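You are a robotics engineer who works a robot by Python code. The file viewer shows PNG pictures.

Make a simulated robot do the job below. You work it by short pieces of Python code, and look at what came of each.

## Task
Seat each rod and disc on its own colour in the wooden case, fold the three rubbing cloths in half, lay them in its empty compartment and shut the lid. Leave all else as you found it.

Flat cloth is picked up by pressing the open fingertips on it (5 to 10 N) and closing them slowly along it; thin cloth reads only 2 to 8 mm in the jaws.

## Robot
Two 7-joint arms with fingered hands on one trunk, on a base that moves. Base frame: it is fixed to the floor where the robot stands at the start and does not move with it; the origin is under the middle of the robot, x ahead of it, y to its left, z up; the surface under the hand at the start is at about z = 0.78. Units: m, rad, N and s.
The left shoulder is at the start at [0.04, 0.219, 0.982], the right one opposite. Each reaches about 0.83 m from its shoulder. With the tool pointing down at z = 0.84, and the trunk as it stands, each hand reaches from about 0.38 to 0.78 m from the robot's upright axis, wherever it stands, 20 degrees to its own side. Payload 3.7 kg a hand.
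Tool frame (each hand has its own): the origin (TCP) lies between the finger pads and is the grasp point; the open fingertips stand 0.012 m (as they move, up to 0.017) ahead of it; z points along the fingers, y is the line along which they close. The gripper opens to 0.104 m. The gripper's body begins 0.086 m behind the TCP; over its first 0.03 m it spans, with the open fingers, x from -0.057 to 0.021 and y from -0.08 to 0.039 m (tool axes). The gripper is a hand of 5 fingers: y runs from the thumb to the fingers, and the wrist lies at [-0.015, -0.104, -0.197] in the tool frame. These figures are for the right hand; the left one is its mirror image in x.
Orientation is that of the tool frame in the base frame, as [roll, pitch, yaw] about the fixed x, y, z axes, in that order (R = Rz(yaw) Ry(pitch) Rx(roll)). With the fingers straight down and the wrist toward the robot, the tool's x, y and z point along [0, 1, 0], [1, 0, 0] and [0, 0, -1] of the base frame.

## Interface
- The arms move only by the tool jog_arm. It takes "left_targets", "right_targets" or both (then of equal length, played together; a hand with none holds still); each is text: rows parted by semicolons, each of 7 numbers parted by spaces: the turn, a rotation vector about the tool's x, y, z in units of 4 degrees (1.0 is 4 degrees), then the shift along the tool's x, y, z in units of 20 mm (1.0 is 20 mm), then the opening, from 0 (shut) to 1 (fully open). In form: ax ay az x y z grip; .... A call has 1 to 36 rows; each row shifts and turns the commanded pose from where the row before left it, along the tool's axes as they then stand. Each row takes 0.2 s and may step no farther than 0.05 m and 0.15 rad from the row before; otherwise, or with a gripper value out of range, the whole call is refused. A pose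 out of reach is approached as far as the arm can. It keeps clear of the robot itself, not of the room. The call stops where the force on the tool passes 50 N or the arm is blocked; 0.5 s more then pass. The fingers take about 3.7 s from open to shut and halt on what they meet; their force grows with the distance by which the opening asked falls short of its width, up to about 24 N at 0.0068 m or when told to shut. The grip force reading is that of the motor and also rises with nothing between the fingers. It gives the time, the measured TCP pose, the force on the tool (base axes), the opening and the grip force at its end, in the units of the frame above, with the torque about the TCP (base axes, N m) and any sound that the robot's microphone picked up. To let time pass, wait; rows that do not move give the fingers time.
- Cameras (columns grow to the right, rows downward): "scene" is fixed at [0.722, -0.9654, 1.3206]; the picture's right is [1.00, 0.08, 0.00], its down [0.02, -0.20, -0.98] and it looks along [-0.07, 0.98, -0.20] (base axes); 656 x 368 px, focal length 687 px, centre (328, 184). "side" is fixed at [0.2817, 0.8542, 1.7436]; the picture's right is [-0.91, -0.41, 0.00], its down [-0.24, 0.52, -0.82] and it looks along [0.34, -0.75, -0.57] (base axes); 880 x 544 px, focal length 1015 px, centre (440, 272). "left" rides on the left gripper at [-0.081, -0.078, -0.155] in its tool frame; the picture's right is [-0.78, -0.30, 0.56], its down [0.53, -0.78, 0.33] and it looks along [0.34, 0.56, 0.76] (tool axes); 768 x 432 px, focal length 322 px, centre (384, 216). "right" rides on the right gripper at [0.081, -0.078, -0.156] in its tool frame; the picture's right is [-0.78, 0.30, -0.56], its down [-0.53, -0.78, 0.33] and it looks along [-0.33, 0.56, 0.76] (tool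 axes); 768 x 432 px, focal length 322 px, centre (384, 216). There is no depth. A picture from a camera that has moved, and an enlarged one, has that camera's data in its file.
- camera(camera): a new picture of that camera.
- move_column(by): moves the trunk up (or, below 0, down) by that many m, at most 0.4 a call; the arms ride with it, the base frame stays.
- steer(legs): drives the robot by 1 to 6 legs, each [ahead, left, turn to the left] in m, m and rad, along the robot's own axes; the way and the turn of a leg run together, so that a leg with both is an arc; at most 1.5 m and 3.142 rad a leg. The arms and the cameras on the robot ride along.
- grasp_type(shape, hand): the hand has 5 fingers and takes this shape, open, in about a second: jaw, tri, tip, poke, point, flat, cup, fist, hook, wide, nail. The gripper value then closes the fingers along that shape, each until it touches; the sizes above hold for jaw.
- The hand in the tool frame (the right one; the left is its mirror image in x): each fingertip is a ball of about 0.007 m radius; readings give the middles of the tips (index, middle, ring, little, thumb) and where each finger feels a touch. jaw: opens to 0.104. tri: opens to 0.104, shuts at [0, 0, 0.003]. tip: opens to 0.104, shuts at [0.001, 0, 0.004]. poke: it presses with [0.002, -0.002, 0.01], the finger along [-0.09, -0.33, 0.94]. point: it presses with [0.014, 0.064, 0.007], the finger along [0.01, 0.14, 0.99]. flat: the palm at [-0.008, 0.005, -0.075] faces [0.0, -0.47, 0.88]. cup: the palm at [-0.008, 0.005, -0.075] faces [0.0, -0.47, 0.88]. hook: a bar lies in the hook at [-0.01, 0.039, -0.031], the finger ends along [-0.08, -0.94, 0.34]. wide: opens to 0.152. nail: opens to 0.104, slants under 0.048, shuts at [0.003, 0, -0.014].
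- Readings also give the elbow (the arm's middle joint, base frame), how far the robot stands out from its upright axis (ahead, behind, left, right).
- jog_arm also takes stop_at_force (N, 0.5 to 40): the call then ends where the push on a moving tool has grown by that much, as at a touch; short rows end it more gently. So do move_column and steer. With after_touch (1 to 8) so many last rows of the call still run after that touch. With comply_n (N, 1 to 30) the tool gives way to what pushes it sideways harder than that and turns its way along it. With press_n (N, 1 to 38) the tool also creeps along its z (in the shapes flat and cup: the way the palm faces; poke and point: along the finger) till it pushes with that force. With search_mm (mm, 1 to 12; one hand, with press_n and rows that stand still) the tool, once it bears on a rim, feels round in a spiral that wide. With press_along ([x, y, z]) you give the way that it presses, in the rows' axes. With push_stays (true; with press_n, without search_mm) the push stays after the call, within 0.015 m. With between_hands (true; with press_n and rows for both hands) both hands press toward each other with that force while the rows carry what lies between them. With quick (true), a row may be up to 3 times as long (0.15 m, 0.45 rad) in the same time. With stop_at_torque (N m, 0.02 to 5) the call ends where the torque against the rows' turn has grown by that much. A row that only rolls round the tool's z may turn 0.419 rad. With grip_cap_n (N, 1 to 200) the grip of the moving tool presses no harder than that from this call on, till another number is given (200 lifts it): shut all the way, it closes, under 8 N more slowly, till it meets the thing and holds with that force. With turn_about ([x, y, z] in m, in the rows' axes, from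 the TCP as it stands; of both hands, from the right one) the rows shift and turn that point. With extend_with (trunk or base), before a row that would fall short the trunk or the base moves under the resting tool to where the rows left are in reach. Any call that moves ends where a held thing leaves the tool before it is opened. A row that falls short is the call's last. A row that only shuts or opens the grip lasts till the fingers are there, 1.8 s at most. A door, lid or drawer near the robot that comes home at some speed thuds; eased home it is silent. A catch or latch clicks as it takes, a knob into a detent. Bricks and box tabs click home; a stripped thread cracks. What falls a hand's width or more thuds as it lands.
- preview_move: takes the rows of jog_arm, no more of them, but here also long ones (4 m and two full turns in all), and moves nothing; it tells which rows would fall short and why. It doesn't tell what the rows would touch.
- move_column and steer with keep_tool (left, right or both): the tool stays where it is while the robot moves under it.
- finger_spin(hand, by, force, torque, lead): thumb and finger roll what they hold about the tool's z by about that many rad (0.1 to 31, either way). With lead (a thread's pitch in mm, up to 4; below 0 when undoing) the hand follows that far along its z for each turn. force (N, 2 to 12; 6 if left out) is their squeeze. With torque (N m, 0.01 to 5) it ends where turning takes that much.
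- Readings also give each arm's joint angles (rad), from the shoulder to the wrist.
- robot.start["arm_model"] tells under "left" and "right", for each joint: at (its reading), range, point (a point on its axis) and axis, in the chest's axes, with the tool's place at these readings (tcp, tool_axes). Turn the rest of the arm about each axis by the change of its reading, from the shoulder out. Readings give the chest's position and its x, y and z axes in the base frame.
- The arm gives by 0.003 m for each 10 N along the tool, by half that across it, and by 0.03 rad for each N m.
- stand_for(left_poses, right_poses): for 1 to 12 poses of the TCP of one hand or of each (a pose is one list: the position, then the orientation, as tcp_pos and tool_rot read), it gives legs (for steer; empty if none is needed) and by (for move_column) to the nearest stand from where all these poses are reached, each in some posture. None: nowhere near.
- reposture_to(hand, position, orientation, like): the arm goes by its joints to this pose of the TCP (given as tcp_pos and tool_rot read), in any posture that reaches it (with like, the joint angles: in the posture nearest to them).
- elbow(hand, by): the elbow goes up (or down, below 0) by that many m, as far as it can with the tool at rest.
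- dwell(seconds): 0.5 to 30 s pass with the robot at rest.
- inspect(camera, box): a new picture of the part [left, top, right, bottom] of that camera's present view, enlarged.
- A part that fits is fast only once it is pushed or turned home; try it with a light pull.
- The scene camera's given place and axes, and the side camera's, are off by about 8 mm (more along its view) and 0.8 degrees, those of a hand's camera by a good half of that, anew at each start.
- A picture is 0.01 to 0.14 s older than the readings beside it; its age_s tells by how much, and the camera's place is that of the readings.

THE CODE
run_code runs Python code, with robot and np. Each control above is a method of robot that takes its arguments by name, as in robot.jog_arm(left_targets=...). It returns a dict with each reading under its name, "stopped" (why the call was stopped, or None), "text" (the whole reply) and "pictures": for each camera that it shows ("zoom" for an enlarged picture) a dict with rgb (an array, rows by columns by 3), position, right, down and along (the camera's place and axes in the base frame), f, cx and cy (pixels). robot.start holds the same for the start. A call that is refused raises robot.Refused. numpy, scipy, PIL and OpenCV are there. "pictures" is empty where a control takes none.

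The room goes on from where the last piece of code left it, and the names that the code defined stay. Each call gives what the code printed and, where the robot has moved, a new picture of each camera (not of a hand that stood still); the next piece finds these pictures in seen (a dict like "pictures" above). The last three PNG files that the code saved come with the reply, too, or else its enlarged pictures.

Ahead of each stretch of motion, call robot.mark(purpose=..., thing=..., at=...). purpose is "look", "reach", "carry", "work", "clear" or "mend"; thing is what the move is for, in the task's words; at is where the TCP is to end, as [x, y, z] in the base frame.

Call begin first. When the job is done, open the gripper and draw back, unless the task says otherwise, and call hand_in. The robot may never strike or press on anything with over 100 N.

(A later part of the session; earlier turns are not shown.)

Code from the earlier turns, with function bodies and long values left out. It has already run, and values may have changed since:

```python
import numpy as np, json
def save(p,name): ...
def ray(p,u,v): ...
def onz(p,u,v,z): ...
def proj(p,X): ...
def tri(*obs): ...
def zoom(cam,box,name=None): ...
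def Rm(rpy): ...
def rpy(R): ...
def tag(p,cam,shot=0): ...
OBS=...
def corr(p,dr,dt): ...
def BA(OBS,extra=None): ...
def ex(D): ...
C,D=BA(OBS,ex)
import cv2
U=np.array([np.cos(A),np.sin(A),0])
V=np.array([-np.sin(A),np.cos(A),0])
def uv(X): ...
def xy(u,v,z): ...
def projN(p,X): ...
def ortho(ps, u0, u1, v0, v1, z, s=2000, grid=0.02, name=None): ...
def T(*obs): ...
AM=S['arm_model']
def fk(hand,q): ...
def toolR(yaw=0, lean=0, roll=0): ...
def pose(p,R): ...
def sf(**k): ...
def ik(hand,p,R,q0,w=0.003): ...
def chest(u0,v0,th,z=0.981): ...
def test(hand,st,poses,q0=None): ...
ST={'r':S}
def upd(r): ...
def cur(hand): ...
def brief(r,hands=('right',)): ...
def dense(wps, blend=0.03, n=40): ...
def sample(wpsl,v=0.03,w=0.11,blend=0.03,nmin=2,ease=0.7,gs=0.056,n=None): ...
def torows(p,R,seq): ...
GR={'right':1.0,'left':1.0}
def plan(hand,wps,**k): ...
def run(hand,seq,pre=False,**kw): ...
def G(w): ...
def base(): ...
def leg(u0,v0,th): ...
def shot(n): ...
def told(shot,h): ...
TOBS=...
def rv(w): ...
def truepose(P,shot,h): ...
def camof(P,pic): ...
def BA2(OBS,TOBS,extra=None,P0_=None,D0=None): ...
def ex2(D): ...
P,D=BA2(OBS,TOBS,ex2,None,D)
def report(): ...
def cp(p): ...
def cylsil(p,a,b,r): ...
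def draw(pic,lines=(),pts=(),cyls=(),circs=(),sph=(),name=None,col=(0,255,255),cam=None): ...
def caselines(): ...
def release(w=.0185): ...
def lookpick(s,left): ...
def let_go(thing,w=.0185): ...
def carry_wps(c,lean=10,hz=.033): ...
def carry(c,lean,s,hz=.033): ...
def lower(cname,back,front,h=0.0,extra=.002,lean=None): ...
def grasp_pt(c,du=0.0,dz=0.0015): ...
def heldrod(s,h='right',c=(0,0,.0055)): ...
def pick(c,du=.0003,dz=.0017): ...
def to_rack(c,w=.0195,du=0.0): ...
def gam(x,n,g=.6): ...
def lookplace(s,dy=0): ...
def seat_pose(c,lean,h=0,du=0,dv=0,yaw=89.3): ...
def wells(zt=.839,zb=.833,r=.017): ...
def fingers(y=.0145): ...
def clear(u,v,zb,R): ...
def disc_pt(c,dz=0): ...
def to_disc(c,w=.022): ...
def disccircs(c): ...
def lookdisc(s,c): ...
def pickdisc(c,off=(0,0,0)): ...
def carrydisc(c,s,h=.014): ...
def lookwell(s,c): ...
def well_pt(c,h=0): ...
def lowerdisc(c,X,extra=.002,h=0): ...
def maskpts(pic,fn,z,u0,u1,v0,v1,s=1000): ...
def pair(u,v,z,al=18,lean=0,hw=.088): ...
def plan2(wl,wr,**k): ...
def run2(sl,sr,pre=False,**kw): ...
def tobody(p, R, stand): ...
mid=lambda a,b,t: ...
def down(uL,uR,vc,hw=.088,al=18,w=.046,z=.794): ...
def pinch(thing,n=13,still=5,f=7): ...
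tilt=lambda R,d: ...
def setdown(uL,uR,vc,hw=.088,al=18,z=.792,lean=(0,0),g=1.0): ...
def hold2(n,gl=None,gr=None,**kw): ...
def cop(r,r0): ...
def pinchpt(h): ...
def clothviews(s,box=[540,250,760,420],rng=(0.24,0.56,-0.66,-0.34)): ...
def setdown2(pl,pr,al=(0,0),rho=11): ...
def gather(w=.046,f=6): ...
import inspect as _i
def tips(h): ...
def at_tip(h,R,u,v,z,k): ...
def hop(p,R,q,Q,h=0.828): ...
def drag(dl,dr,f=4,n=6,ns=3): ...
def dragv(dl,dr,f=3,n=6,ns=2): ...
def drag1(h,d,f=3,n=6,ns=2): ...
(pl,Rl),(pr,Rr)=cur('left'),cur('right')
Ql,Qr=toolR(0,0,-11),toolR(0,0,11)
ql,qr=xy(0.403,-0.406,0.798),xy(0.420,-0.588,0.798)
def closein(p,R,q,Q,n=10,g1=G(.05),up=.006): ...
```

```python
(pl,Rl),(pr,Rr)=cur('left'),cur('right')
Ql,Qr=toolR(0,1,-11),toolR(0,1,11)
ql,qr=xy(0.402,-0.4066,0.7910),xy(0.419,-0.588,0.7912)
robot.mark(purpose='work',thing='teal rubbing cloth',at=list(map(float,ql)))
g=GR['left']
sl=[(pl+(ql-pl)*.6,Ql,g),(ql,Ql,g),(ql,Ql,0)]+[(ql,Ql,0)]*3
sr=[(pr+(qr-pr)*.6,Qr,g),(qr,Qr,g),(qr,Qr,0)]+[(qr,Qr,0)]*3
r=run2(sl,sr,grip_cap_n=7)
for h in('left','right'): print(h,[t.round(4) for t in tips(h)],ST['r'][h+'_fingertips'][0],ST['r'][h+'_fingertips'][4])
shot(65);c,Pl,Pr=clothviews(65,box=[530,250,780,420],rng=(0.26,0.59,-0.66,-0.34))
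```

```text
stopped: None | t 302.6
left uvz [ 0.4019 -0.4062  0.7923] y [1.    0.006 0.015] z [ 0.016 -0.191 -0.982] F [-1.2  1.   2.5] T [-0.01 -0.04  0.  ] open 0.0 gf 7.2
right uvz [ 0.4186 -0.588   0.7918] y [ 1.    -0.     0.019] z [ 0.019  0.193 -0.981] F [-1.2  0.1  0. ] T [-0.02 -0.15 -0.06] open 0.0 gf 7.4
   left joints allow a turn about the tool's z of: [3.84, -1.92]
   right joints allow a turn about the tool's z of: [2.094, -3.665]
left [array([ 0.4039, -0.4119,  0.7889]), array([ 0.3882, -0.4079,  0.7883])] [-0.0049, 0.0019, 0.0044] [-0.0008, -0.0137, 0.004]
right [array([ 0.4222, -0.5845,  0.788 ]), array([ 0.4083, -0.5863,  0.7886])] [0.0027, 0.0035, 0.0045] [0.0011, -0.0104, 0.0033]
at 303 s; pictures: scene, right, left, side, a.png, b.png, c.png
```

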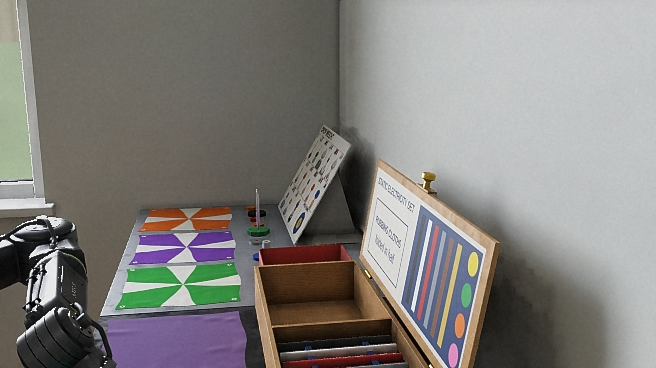

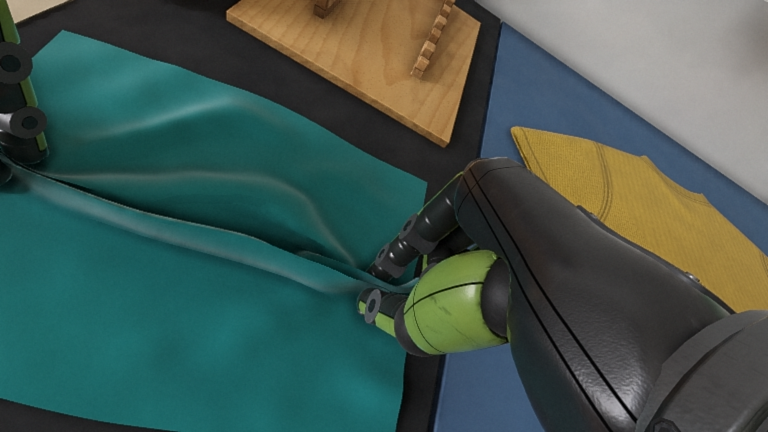

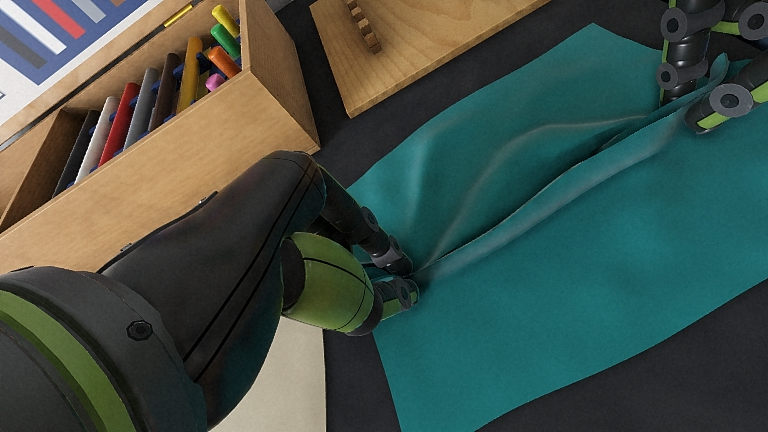

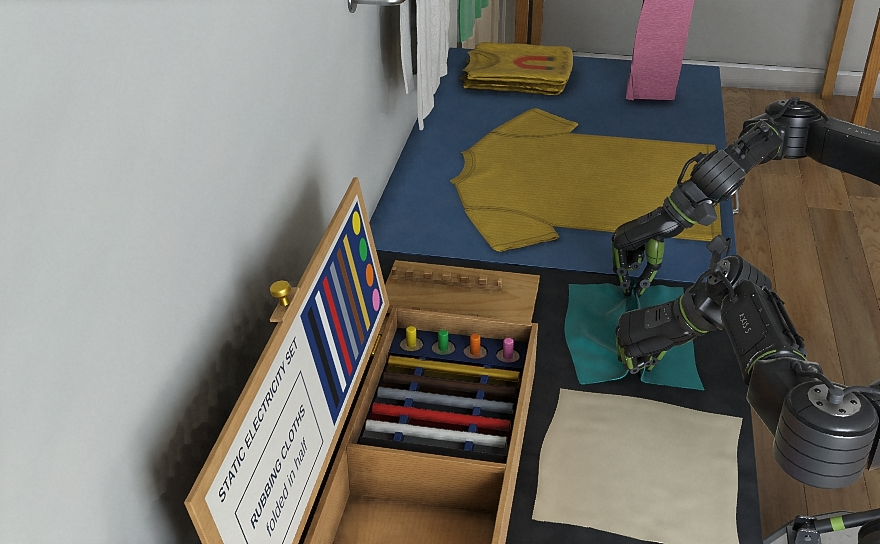

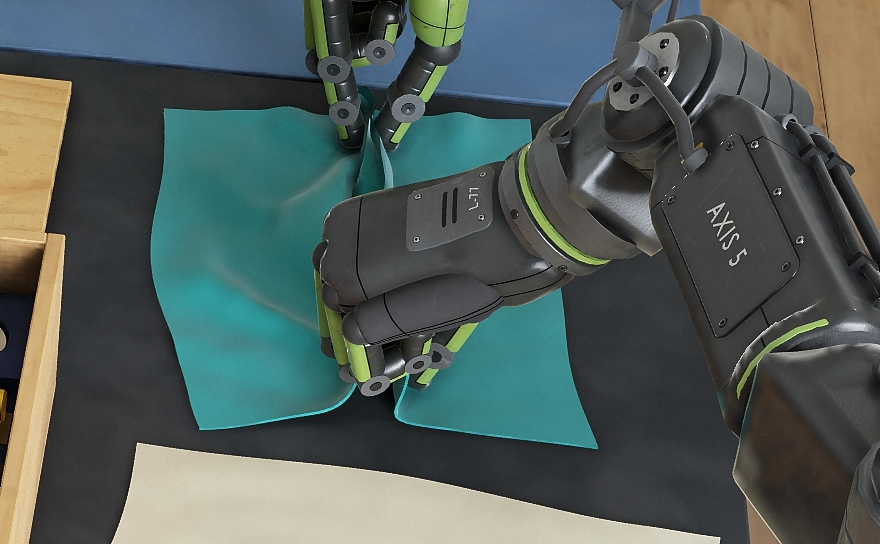

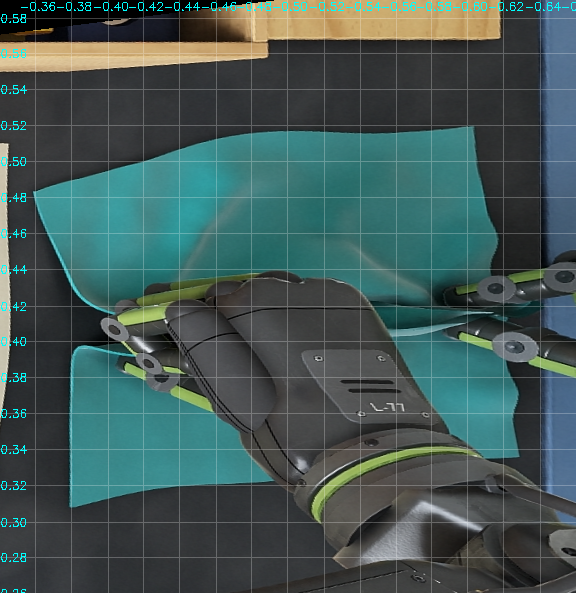

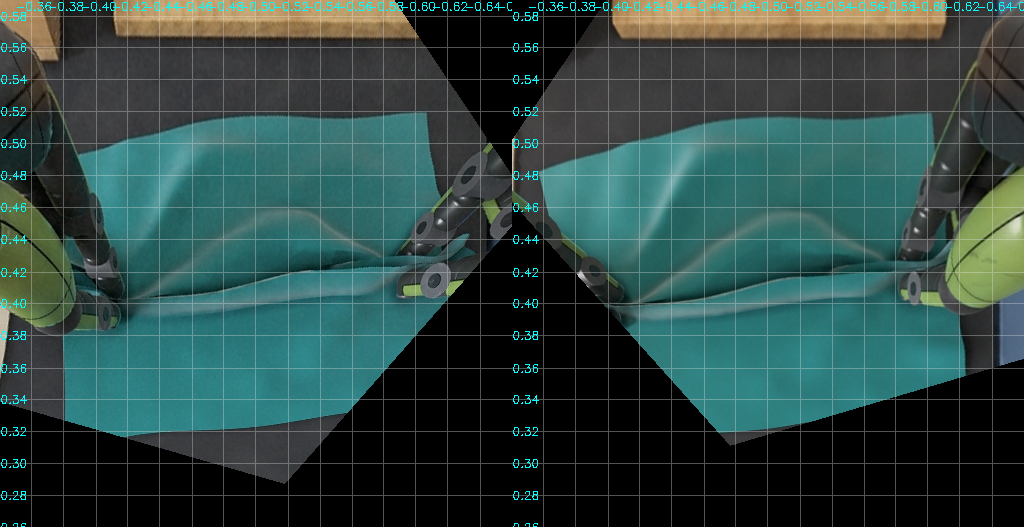

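```python
(pl,Rl),(pr,Rr)=cur('left'),cur('right')
(ql,Ql),(qr,Qr)=pair(0.43,-0.497,0.995,al=18,lean=5,hw=.0885)
robot.mark(purpose='work',thing='teal rubbing cloth',at=list(map(float,ql)))
wl=[(pl+[0,0,.06],Rl,0),(ql,Ql,0)];wr=[(pr+[0,0,.06],Rr,0),(qr,Qr,0)]
sl,sr=plan2(wl,wr,v=.02,w=.06)
run2(sl,sr,pre=True)
r=run2(sl,sr)
shot(66)
c=zoom('side',[540,170,790,400],'a.png')
```

```text
12 rows; every row is in reach
left fingertips at the last pose, as now bent (base frame): [[0.517, -0.299, 0.99], [0.508, -0.285, 1.052], [0.505, -0.269, 1.057], [0.506, -0.257, 1.063], [0.503, -0.294, 0.989]]
right fingertips at the last pose, as now bent (base frame): [[0.561, -0.461, 0.991], [0.555, -0.476, 1.052], [0.561, -0.492, 1.059], [0.567, -0.503, 1.064], [0.548, -0.47, 0.99]]
stopped: None | t 305.5
left uvz [ 0.4295 -0.4086  0.9938] y [ 0.946 -0.312  0.088] z [ 0.083 -0.032 -0.996] F [-0.5 -0.1 -0.3] T [-0.01 -0.07  0.02] open 0.0 gf 6.9
right uvz [ 0.4294 -0.5857  0.9946] y [0.948 0.306 0.086] z [ 0.082  0.028 -0.996] F [-0.8 -0.  -0.5] T [ 0.03 -0.1  -0.04] open 0.0 gf 6.9
   left joints allow a turn about the tool's z of: [2.094, -2.094]
   right joints allow a turn about the tool's z of: [2.443, -1.92]
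at 306 s; pictures: scene, right, left, side, a.png
```

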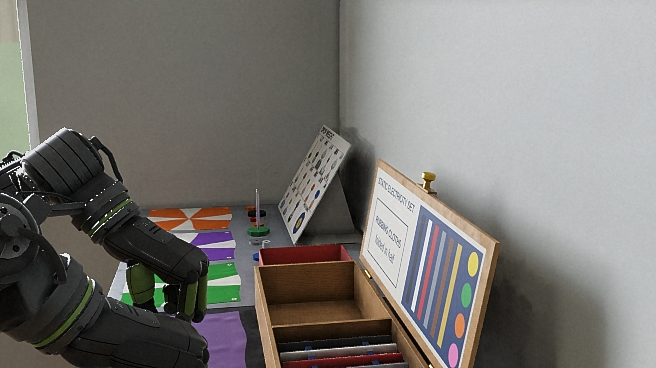

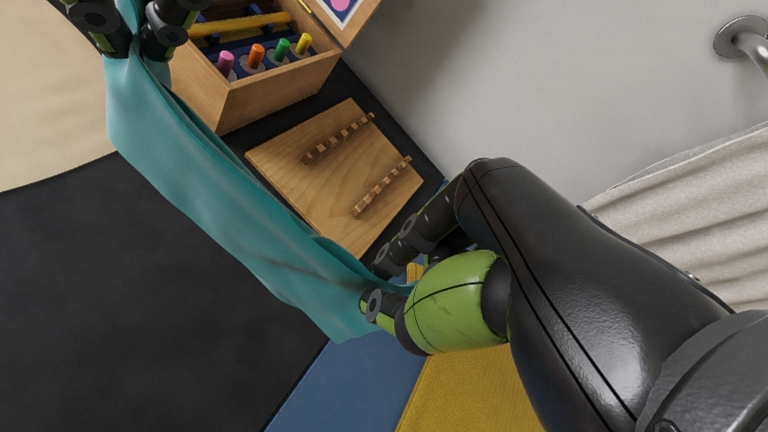

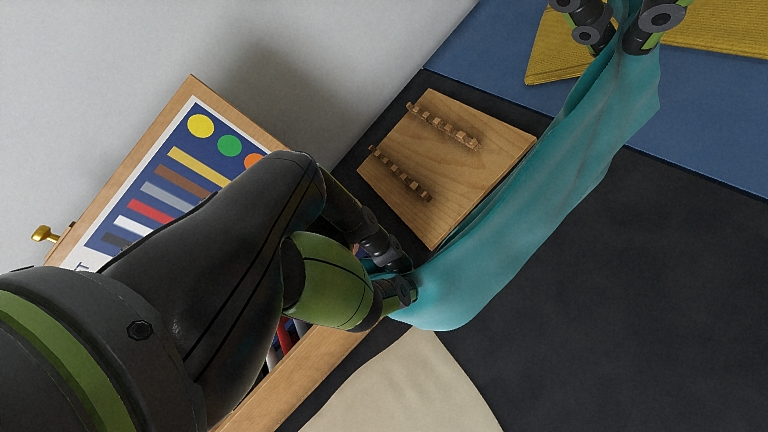

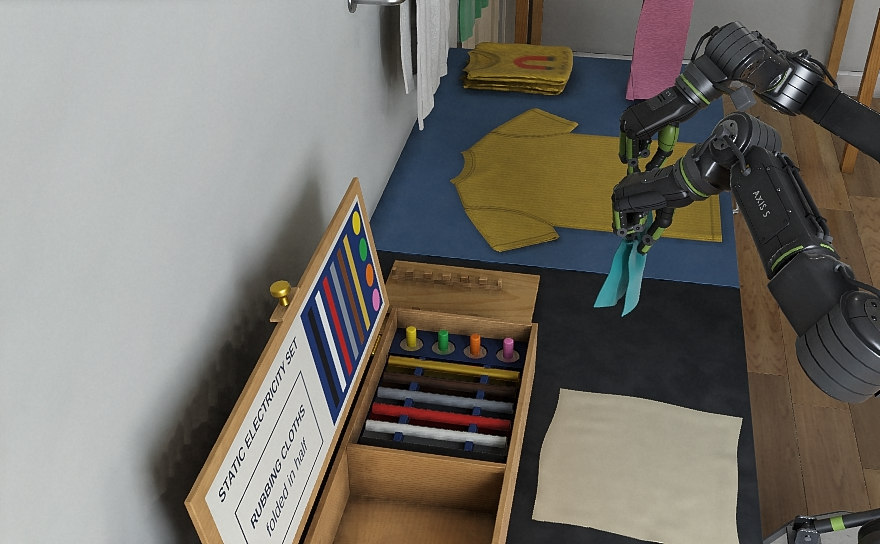

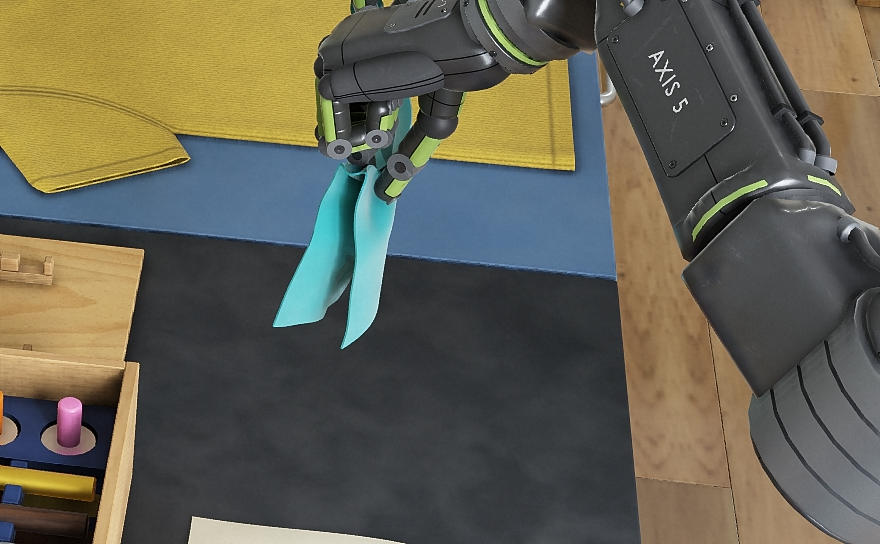

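```python
for st in [(-0.02,0.04,0),(-0.045,0.04,0)]:
    print(st)
    for k,h in enumerate(('left','right')):
        P=[('hi',*pair(.575,.055,.995,18,5)[k]),('hem',*pair(.58,.055,.89,18,5)[k]),('mid',*pair(.64,.055,.84,18,10)[k]),('end',*pair(.70,.055,.798,18,14)[k]),('sweep',*pair(.72,.055,.805,18,14)[k])]
        test(h,st,P,ST['r'][h+'_joint angles'])
print(AM['left']['range'])
```

```text
(-0.02, 0.04, 0)
  hi err 0.0mm 0.0deg [ 1.93  0.54 -1.47  1.4   1.43 -1.28  0.6 ] reach 0.493 elb [0.28 0.4  1.08]
  hem err 0.0mm 0.0deg [ 1.76  0.6  -1.55  1.55  1.27 -1.13  0.72] reach 0.465 elb [0.29 0.42 1.04]
  mid err 0.0mm 0.0deg [ 1.65  0.53 -1.58  1.36  1.16 -0.92  0.67] reach 0.500 elb [0.3 0.4 1. ]
  end err 0.0mm 0.0deg [ 1.54  0.4  -1.58  1.06  1.16 -0.72  0.53] reach 0.547 elb [0.32 0.36 0.97]
  sweep err 0.0mm 0.0deg [ 1.54  0.33 -1.55  0.9   1.25 -0.71  0.39] reach 0.567 elb [0.32 0.34 0.97]
  hi err 0.0mm 0.0deg [ 1.79  0.43 -1.24  1.37  1.25 -1.43  0.61] reach 0.498 elb [ 0.31 -0.3   1.05]
  hem err 0.0mm 0.0deg [ 1.61  0.5  -1.31  1.52  1.12 -1.28  0.71] reach 0.471 elb [ 0.31 -0.31  1.  ]
  mid err 0.0mm 0.0deg [ 1.51  0.44 -1.35  1.33  1.01 -1.06  0.64] reach 0.505 elb [ 0.31 -0.3   0.97]
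  end err 0.0mm 0.0deg [ 1.44  0.32 -1.36  1.02  0.99 -0.83  0.51] reach 0.551 elb [ 0.32 -0.26  0.95]
  sweep err 0.0mm 0.0deg [ 1.46  0.25 -1.34  0.86  1.06 -0.8   0.39] reach 0.571 elb [ 0.33 -0.24  0.95]
(-0.045, 0.04, 0)
  hi err 0.0mm 0.0deg [ 1.91  0.48 -1.47  1.27  1.44 -1.26  0.52] reach 0.516 elb [0.27 0.39 1.08]
  hem err 0.0mm 0.0deg [ 1.75  0.55 -1.54  1.42  1.29 -1.1   0.64] reach 0.489 elb [0.27 0.41 1.03]
  mid err 0.0mm 0.0deg [ 1.63  0.47 -1.57  1.21  1.21 -0.89  0.56] reach 0.525 elb [0.29 0.38 1.  ]
  end err 0.0mm 0.0deg [ 1.53  0.31 -1.54  0.85  1.26 -0.7   0.36] reach 0.572 elb [0.3  0.34 0.97]
  sweep err 0.0mm 0.0deg [ 1.53  0.21 -1.49  0.64  1.35 -0.7   0.17] reach 0.592 elb [0.31 0.31 0.97]
  hi err 0.0mm 0.0deg [ 1.79  0.38 -1.25  1.24  1.25 -1.39  0.54] reach 0.521 elb [ 0.29 -0.28  1.05]
  hem err 0.0mm 0.0deg [ 1.61  0.45 -1.31  1.39  1.13 -1.25  0.64] reach 0.495 elb [ 0.29 -0.3   1.  ]
  mid err 0.0mm 0.0deg [ 1.51  0.38 -1.34  1.18  1.04 -1.01  0.55] reach 0.530 elb [ 0.3  -0.28  0.97]
  end err 0.0mm 0.0deg [ 1.45  0.23 -1.34  0.81  1.07 -0.78  0.35] reach 0.576 elb [ 0.31 -0.23  0.95]
  sweep err 0.0mm 0.0deg [ 1.47  0.12 -1.29  0.58  1.15 -0.76  0.18] reach 0.596 elb [ 0.31 -0.2   0.96]
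[[-1.15192, 2.96706], [-0.40143, 2.56563], [-2.56563, 2.56563], [0.03491, 2.51327], [-2.86234, 2.86234], [-2.00713, 2.00713], [-3.00197, 3.00197]]
at 306 s; pictures: none, as the robot has not moved
```

```python
robot.mark(purpose='carry',thing='teal rubbing cloth',at=list(map(float,xy(0.70,0.143,0.80))))
r=upd(robot.steer(legs=[leg(-0.03,0.04,0)]));brief(r,('left','right'));print(base())
(ql,Ql),(qr,Qr)=pair(0.59,0.055,0.985,al=18,lean=5,hw=.0885)
sl,sr=plan2([(ql,Ql,0)],[(qr,Qr,0)],v=.018,w=.06)
r=run2(sl,sr)
shot(67)
c=zoom('scene',[160,150,440,340],'a.png')
c2=zoom('side',[330,330,680,544],'b.png')
```

```text
stopped: None | t 309.0
left uvz [0.4898 0.087  0.9946] y [ 0.944 -0.316  0.089] z [ 0.084 -0.031 -0.996] F [-0.5  0.   0. ] T [-0.01 -0.06  0.  ] open 0.0 gf 7.1
right uvz [ 0.4891 -0.0897  0.9945] y [0.949 0.301 0.088] z [ 0.083  0.03  -0.996] F [-0.4  0.6 -0.6] T [-0.06 -0.07 -0.07] open 0.0 gf 7.2
(array([-0.02290498,  0.04481475]), np.float64(-0.32090025539949063))
stopped: None | t 311.8
left uvz [0.5893 0.1438 0.9846] y [ 0.947 -0.307  0.092] z [ 0.086 -0.033 -0.996] F [-0.6  0.1  0. ] T [-0.03 -0.07  0.02] open 0.0 gf 7.3
right uvz [ 0.5904 -0.0317  0.9852] y [0.949 0.301 0.088] z [ 0.084  0.029 -0.996] F [-0.7  0.1 -0.6] T [-0.   -0.1  -0.04] open 0.0 gf 6.4
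   left joints allow a turn about the tool's z of: [1.222, -1.745]
   right joints allow a turn about the tool's z of: [1.571, -1.222]
at 312 s; pictures: scene, right, left, side, a.png, b.png
```

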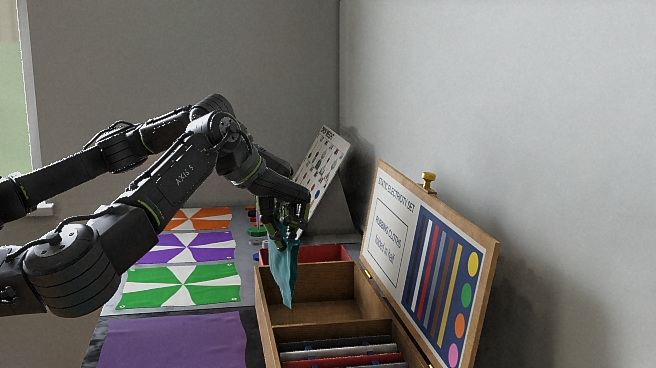

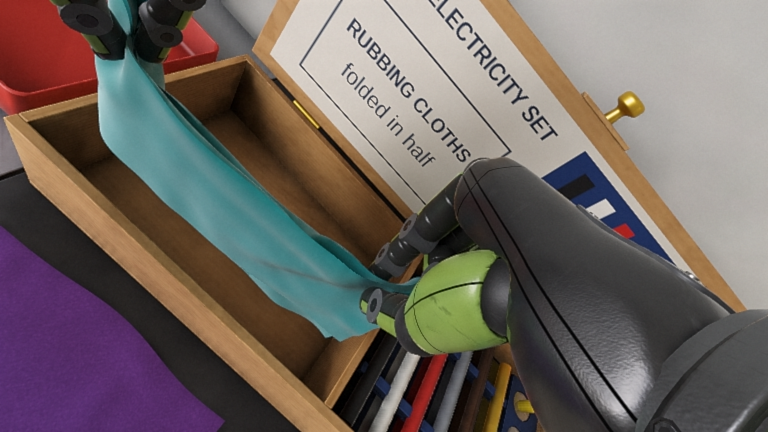

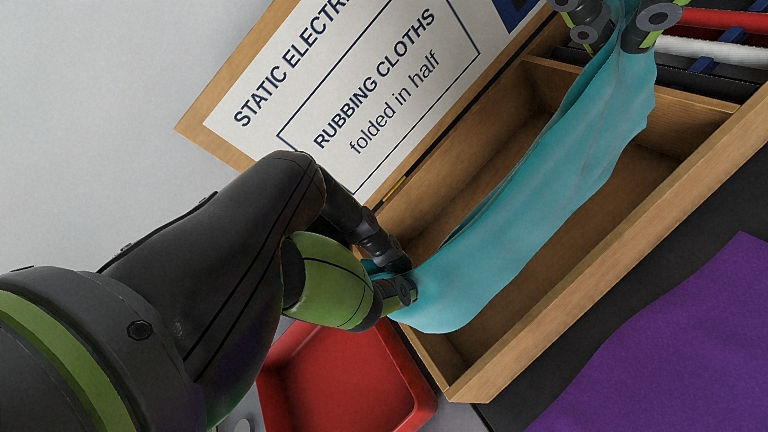

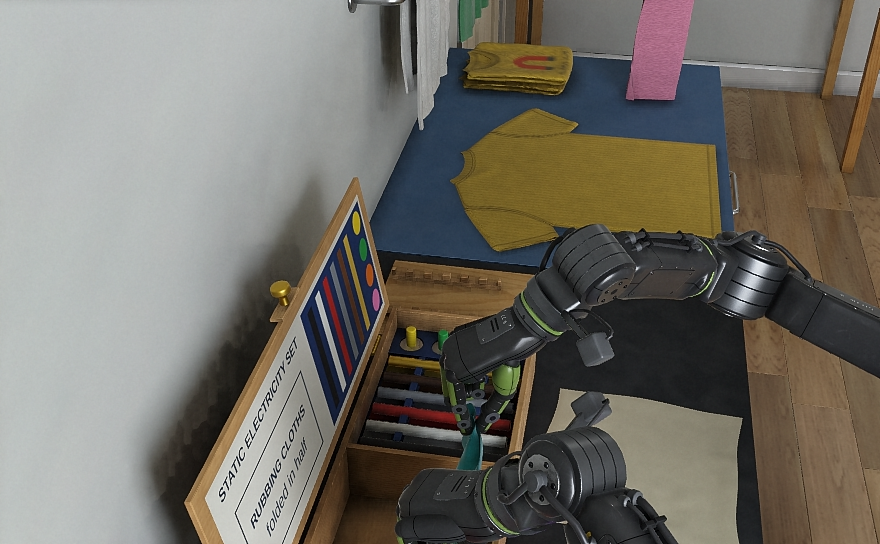

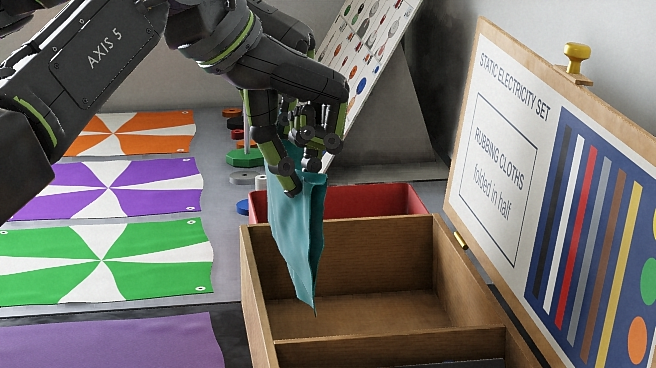

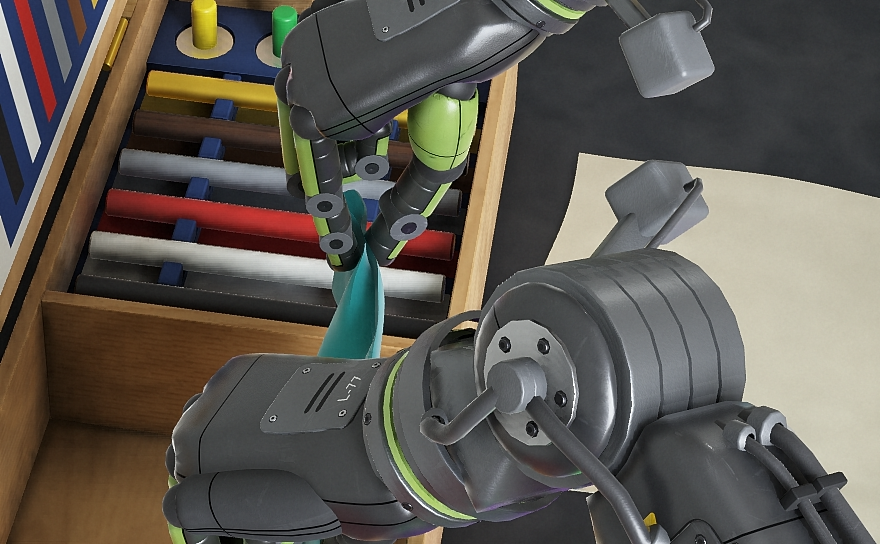

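```python
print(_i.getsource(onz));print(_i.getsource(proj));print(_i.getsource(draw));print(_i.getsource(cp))
def ray(p,a,b):
    d=np.array(p['along'])+np.array(p['right'])*(a-p['cx'])/p['f']+np.array(p['down'])*(b-p['cy'])/p['f'];return np.array(p['position']),d
def onv(p,a,b,v):
    o,d=ray(p,a,b);t=(v-o@V)/(d@V);return uv(o+t*d)
C=cp(tag(c,'scene'))
print('right corner',onv(C,314,315,-0.06),'hem left?',onv(C,272,240,0.14),'pinch',onv(C,303,182,-0.032))
Pl=tag(robot.camera(camera='left')['pictures']['left'],'left',67);Pr=tag(robot.camera(camera='right')['pictures']['right'],'right',67)
def rimdraw(P):
    P=cp(P);im=P['rgb'].copy()
    pts=[(0.558,-0.0885),(0.558,0.1987),(0.7515,0.1987),(0.7515,-0.0885)]
    for z in(0.866,0.784):
      for i in range(4):
        for t in np.linspace(0,1,25):
            a=np.array(pts[i])*(1-t)+np.array(pts[(i+1)%4])*t
            x,y,d=projN(P,xy(a[0],a[1],z)[None,None]);cv2.circle(im,(int(x[0,0]),int(y[0,0])),1,(255,0,0) if z>.8 else (0,255,0),-1)
    return im
save(np.vstack([rimdraw(Pl),rimdraw(Pr)]),'a.png')
```

```text
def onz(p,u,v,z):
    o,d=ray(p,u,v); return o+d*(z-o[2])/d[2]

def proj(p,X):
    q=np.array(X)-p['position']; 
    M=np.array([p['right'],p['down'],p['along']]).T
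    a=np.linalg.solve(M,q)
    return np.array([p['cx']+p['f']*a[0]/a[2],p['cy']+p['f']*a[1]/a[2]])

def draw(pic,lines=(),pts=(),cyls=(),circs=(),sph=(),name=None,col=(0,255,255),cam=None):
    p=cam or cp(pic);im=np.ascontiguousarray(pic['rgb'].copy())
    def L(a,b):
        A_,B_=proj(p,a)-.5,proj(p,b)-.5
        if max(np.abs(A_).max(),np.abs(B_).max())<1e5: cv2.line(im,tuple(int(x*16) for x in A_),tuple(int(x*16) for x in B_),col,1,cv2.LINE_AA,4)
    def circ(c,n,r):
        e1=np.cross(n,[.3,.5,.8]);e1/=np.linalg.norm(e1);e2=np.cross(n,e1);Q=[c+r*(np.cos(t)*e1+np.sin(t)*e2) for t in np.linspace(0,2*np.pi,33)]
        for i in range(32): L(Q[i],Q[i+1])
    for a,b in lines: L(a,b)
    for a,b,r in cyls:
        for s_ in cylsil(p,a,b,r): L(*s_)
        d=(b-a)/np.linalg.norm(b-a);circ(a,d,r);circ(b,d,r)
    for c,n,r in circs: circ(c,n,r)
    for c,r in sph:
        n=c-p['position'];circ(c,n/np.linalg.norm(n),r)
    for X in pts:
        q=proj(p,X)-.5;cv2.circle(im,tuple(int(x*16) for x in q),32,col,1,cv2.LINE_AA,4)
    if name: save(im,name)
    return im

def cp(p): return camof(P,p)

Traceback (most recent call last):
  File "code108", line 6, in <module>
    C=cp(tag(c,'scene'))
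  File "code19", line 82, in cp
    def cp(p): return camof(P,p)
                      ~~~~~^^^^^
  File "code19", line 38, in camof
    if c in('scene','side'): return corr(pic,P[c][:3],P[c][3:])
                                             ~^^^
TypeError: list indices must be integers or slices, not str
at 312 s; pictures: none, as the robot has not moved
```

```python
def ray(p,u,v):
    d=p['along']+p['right']*(u-p['cx'])/p['f']+p['down']*(v-p['cy'])/p['f']
    return np.array(p['position']),d/np.linalg.norm(d)
_CAL,_D=BA2(OBS,TOBS,ex2,None,D)
for k in _CAL: print(k,np.degrees(_CAL[k][:3]).round(2),(_CAL[k][3:]*1000).round(1))
print(max(np.linalg.norm(_D[n]-D[n]) for n in _D))
P=_CAL
def cp(p): return camof(_CAL,p)
Cs=cp(tag(c,'scene'))
print('right corner',onv(Cs,314,315,-0.06),'hem left?',onv(Cs,272,240,0.14),'pinch',onv(Cs,303,182,-0.032))
Pl=tag(robot.camera(camera='left')['pictures']['left'],'left',67);Pr=tag(robot.camera(camera='right')['pictures']['right'],'right',67)
def rimdraw(pic):
    q=cp(pic);im=pic['rgb'].copy()
    pts=[(0.558,-0.0885),(0.558,0.1987),(0.7515,0.1987),(0.7515,-0.0885)]
    for z in(0.866,0.784):
      for i in range(4):
        for t in np.linspace(0,1,25):
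            a=np.array(pts[i])*(1-t)+np.array(pts[(i+1)%4])*t
            x,y,d=projN(q,xy(a[0],a[1],z)[None,None]);cv2.circle(im,(int(x[0,0]),int(y[0,0])),1,(255,0,0) if z>.8 else (0,255,0),-1)
    return im
save(np.vstack([rimdraw(Pl),rimdraw(Pr)]),'a.png')
```

```text
scene [-0.96  0.34 -0.43] [2.7 2.9 0.7]
side [0.03 0.1  0.15] [-0.6 -1.6  2.8]
right [-0.14  0.63  0.1 ] [-2.5  5.6  1.7]
left [-0.33 -0.13  0.01] [ 1.7 -2.6 -4. ]
(0, 'right') [ 0.01 -0.    0.  ] [-0.7  0.5 -0.4]
(1, 'right') [ 0.21  0.18 -0.01] [ 1.  -0.4  0. ]
(0, 'left') [-0.15 -0.24 -0.04] [-0.9  0.6  1.2]
(2, 'right') [ 0.05 -0.12 -0.08] [ 0.3 -0.9 -1.5]
4.446499406065552e-09
right corner [ 0.59524574 -0.06        0.87373067] hem left? [0.57838181 0.14       0.87085096] pinch [ 0.59133671 -0.032       0.98287447]
at 314 s; pictures: a.png
```

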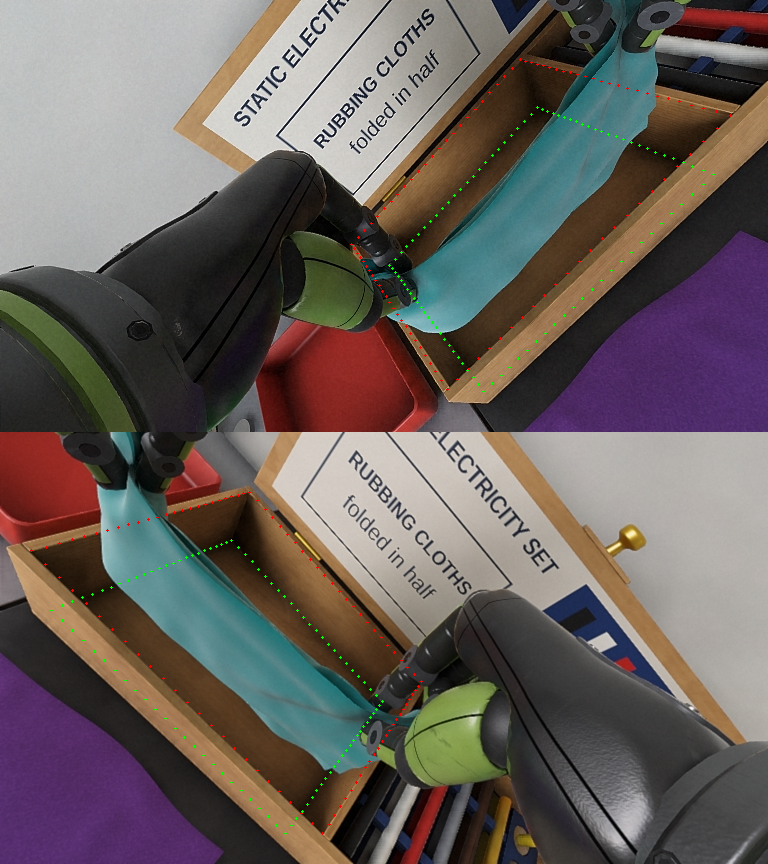

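```python
def wps2(items,hw=.0885,al=18,g=0,vc=.055):
    wl,wr=[],[]
    for it in items:
        u,z,le=it[:3];gg=it[3] if len(it)>3 else g
        a,b=pair(u,vc,z,al,le,hw);wl.append((*a,gg));wr.append((*b,gg))
    return wl,wr
wl,wr=wps2([(.586,.915,5),(.607,.884,6),(.665,.828,11)])
sl,sr=plan2(wl,wr,v=.016,w=.06,blend=.015)
run2(sl,sr,pre=True)
r=run2(sl,sr)
shot(68)
c=zoom('scene',[200,200,420,350],'a.png')
```

```text
13 rows; every row is in reach
left fingertips at the last pose, as now bent (base frame): [[0.614, 0.294, 0.825], [0.597, 0.309, 0.885], [0.596, 0.326, 0.892], [0.595, 0.338, 0.896], [0.599, 0.3, 0.822]]
right fingertips at the last pose, as now bent (base frame): [[0.657, 0.131, 0.825], [0.646, 0.111, 0.884], [0.653, 0.096, 0.892], [0.658, 0.085, 0.896], [0.646, 0.121, 0.823]]
stopped: None | t 317.1
left uvz [0.6648 0.1445 0.8277] y [ 0.934 -0.302  0.189] z [ 0.182 -0.054 -0.982] F [-0.6 -0.1  0. ] T [-0.03 -0.08  0.01] open 0.0 gf 7.1
right uvz [ 0.6646 -0.0347  0.8282] y [0.932 0.31  0.187] z [ 0.179  0.055 -0.982] F [-0.8  0.6  0. ] T [-0.04 -0.08 -0.08] open 0.0 gf 6.7
   left joints allow a turn about the tool's z of: [1.047, -1.571]
   right joints allow a turn about the tool's z of: [1.571, -1.047]
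at 317 s; pictures: scene, right, left, side, a.png
```

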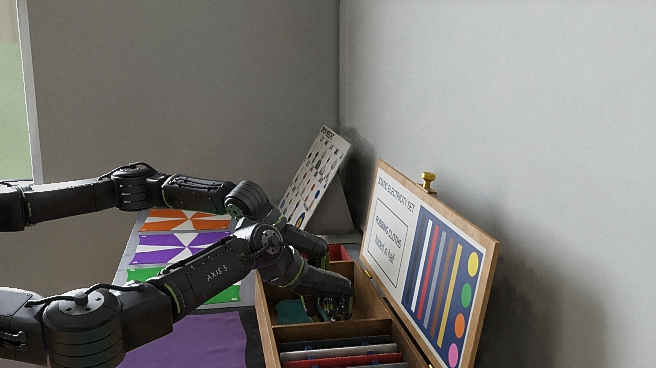

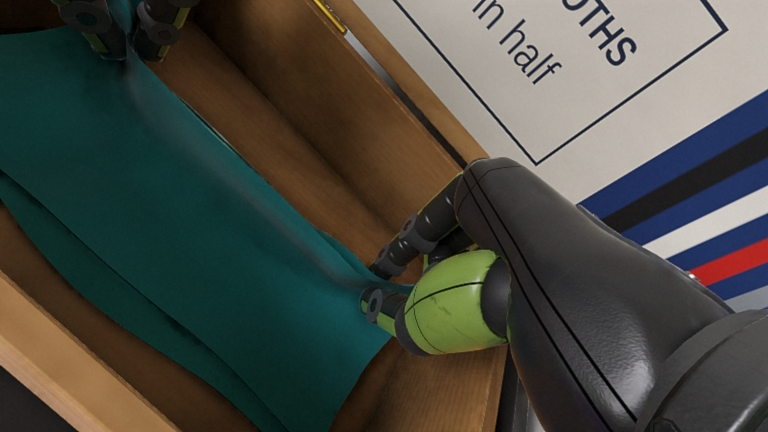

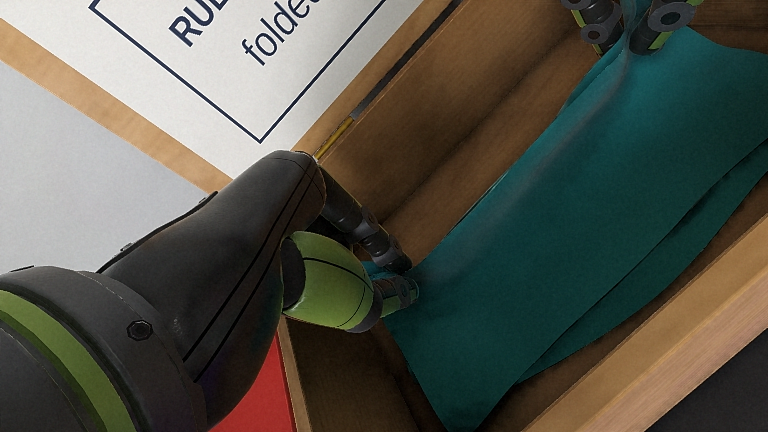

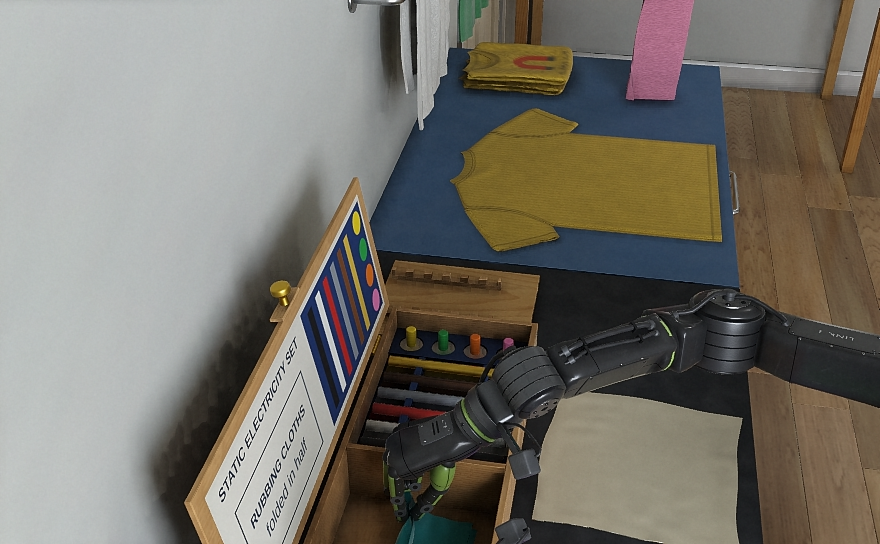

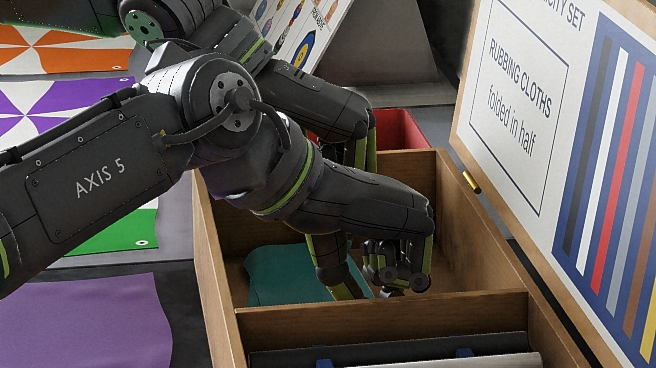

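```python
def boxviews(s,name='c.png',z=0.787):
    Pl=tag(robot.camera(camera='left')['pictures']['left'],'left',s);Pr=tag(robot.camera(camera='right')['pictures']['right'],'right',s)
    x=np.vstack([ortho([cp(p)],0.54,0.77,-0.11,0.22,z,s=2000,grid=.02) for p in(Pl,Pr)]);gam(x,name,.6);return Pl,Pr
Pl,Pr=boxviews(68)
c=zoom('side',[350,420,520,544],'a.png')
```

```text
at 320 s; pictures: c.png, a.png
```

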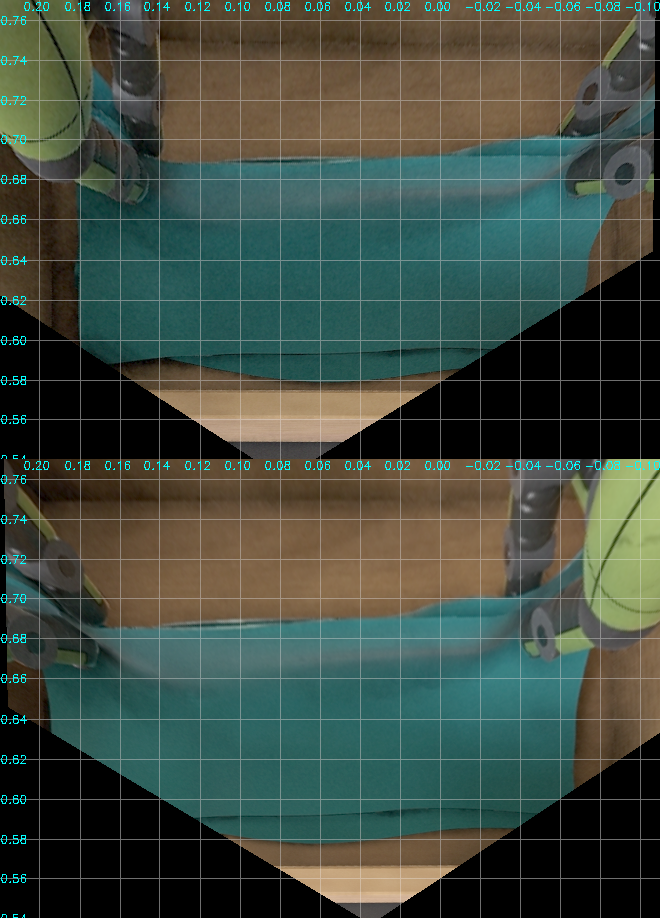

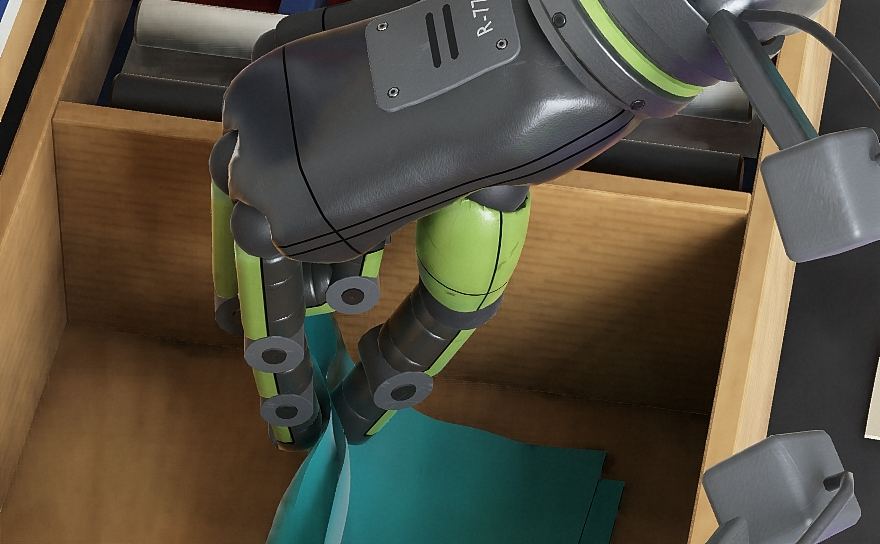

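```python
wl,wr=wps2([(.685,.812,12),(.698,.803,12)],hw=.088)
sl,sr=plan2(wl,wr,v=.011,w=.06,blend=.01)
r=run2(sl,sr)
robot.mark(purpose='clear',thing='teal rubbing cloth',at=list(map(float,xy(0.71,0.143,0.81))))
wl,wr=wps2([(.709,.807,12,G(.022))],hw=.088)
sl,sr=plan2(wl,wr,v=.011,w=.06,n=5)
r=run2(sl,sr)
shot(69);Pl,Pr=boxviews(69)
c=zoom('side',[330,420,500,544],'a.png')
```

```text
stopped: None | t 321.5
left uvz [0.6978 0.1426 0.8035] y [ 0.932 -0.3    0.204] z [ 0.194 -0.065 -0.979] F [-1.1  0.2  1.1] T [ 0.   -0.07  0.02] open 0.0 gf 3.6
right uvz [ 0.6981 -0.0326  0.803 ] y [0.93  0.303 0.21 ] z [ 0.2    0.065 -0.978] F [-1.1  0.4  0.1] T [-0.04 -0.1  -0.08] open 0.0 gf 6.9
   left joints allow a turn about the tool's z of: [0.698, -1.222]
   right joints allow a turn about the tool's z of: [1.222, -0.698]
stopped: None | t 323.0
left uvz [0.7086 0.1423 0.8064] y [ 0.932 -0.301  0.204] z [ 0.193 -0.067 -0.979] F [-0.8 -0.   0.1] T [ 0.   -0.08  0.04] open 0.0226 gf 0.0
right uvz [ 0.7091 -0.0326  0.8068] y [0.93  0.303 0.208] z [ 0.198  0.064 -0.978] F [-0.7  0.8 -0.5] T [-0.08 -0.1  -0.12] open 0.0226 gf 0.1
   left joints allow a turn about the tool's z of: [0.524, -1.222]
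   right joints allow a turn about the tool's z of: [1.047, -0.524]
at 323 s; pictures: scene, right, left, side, c.png, a.png
```

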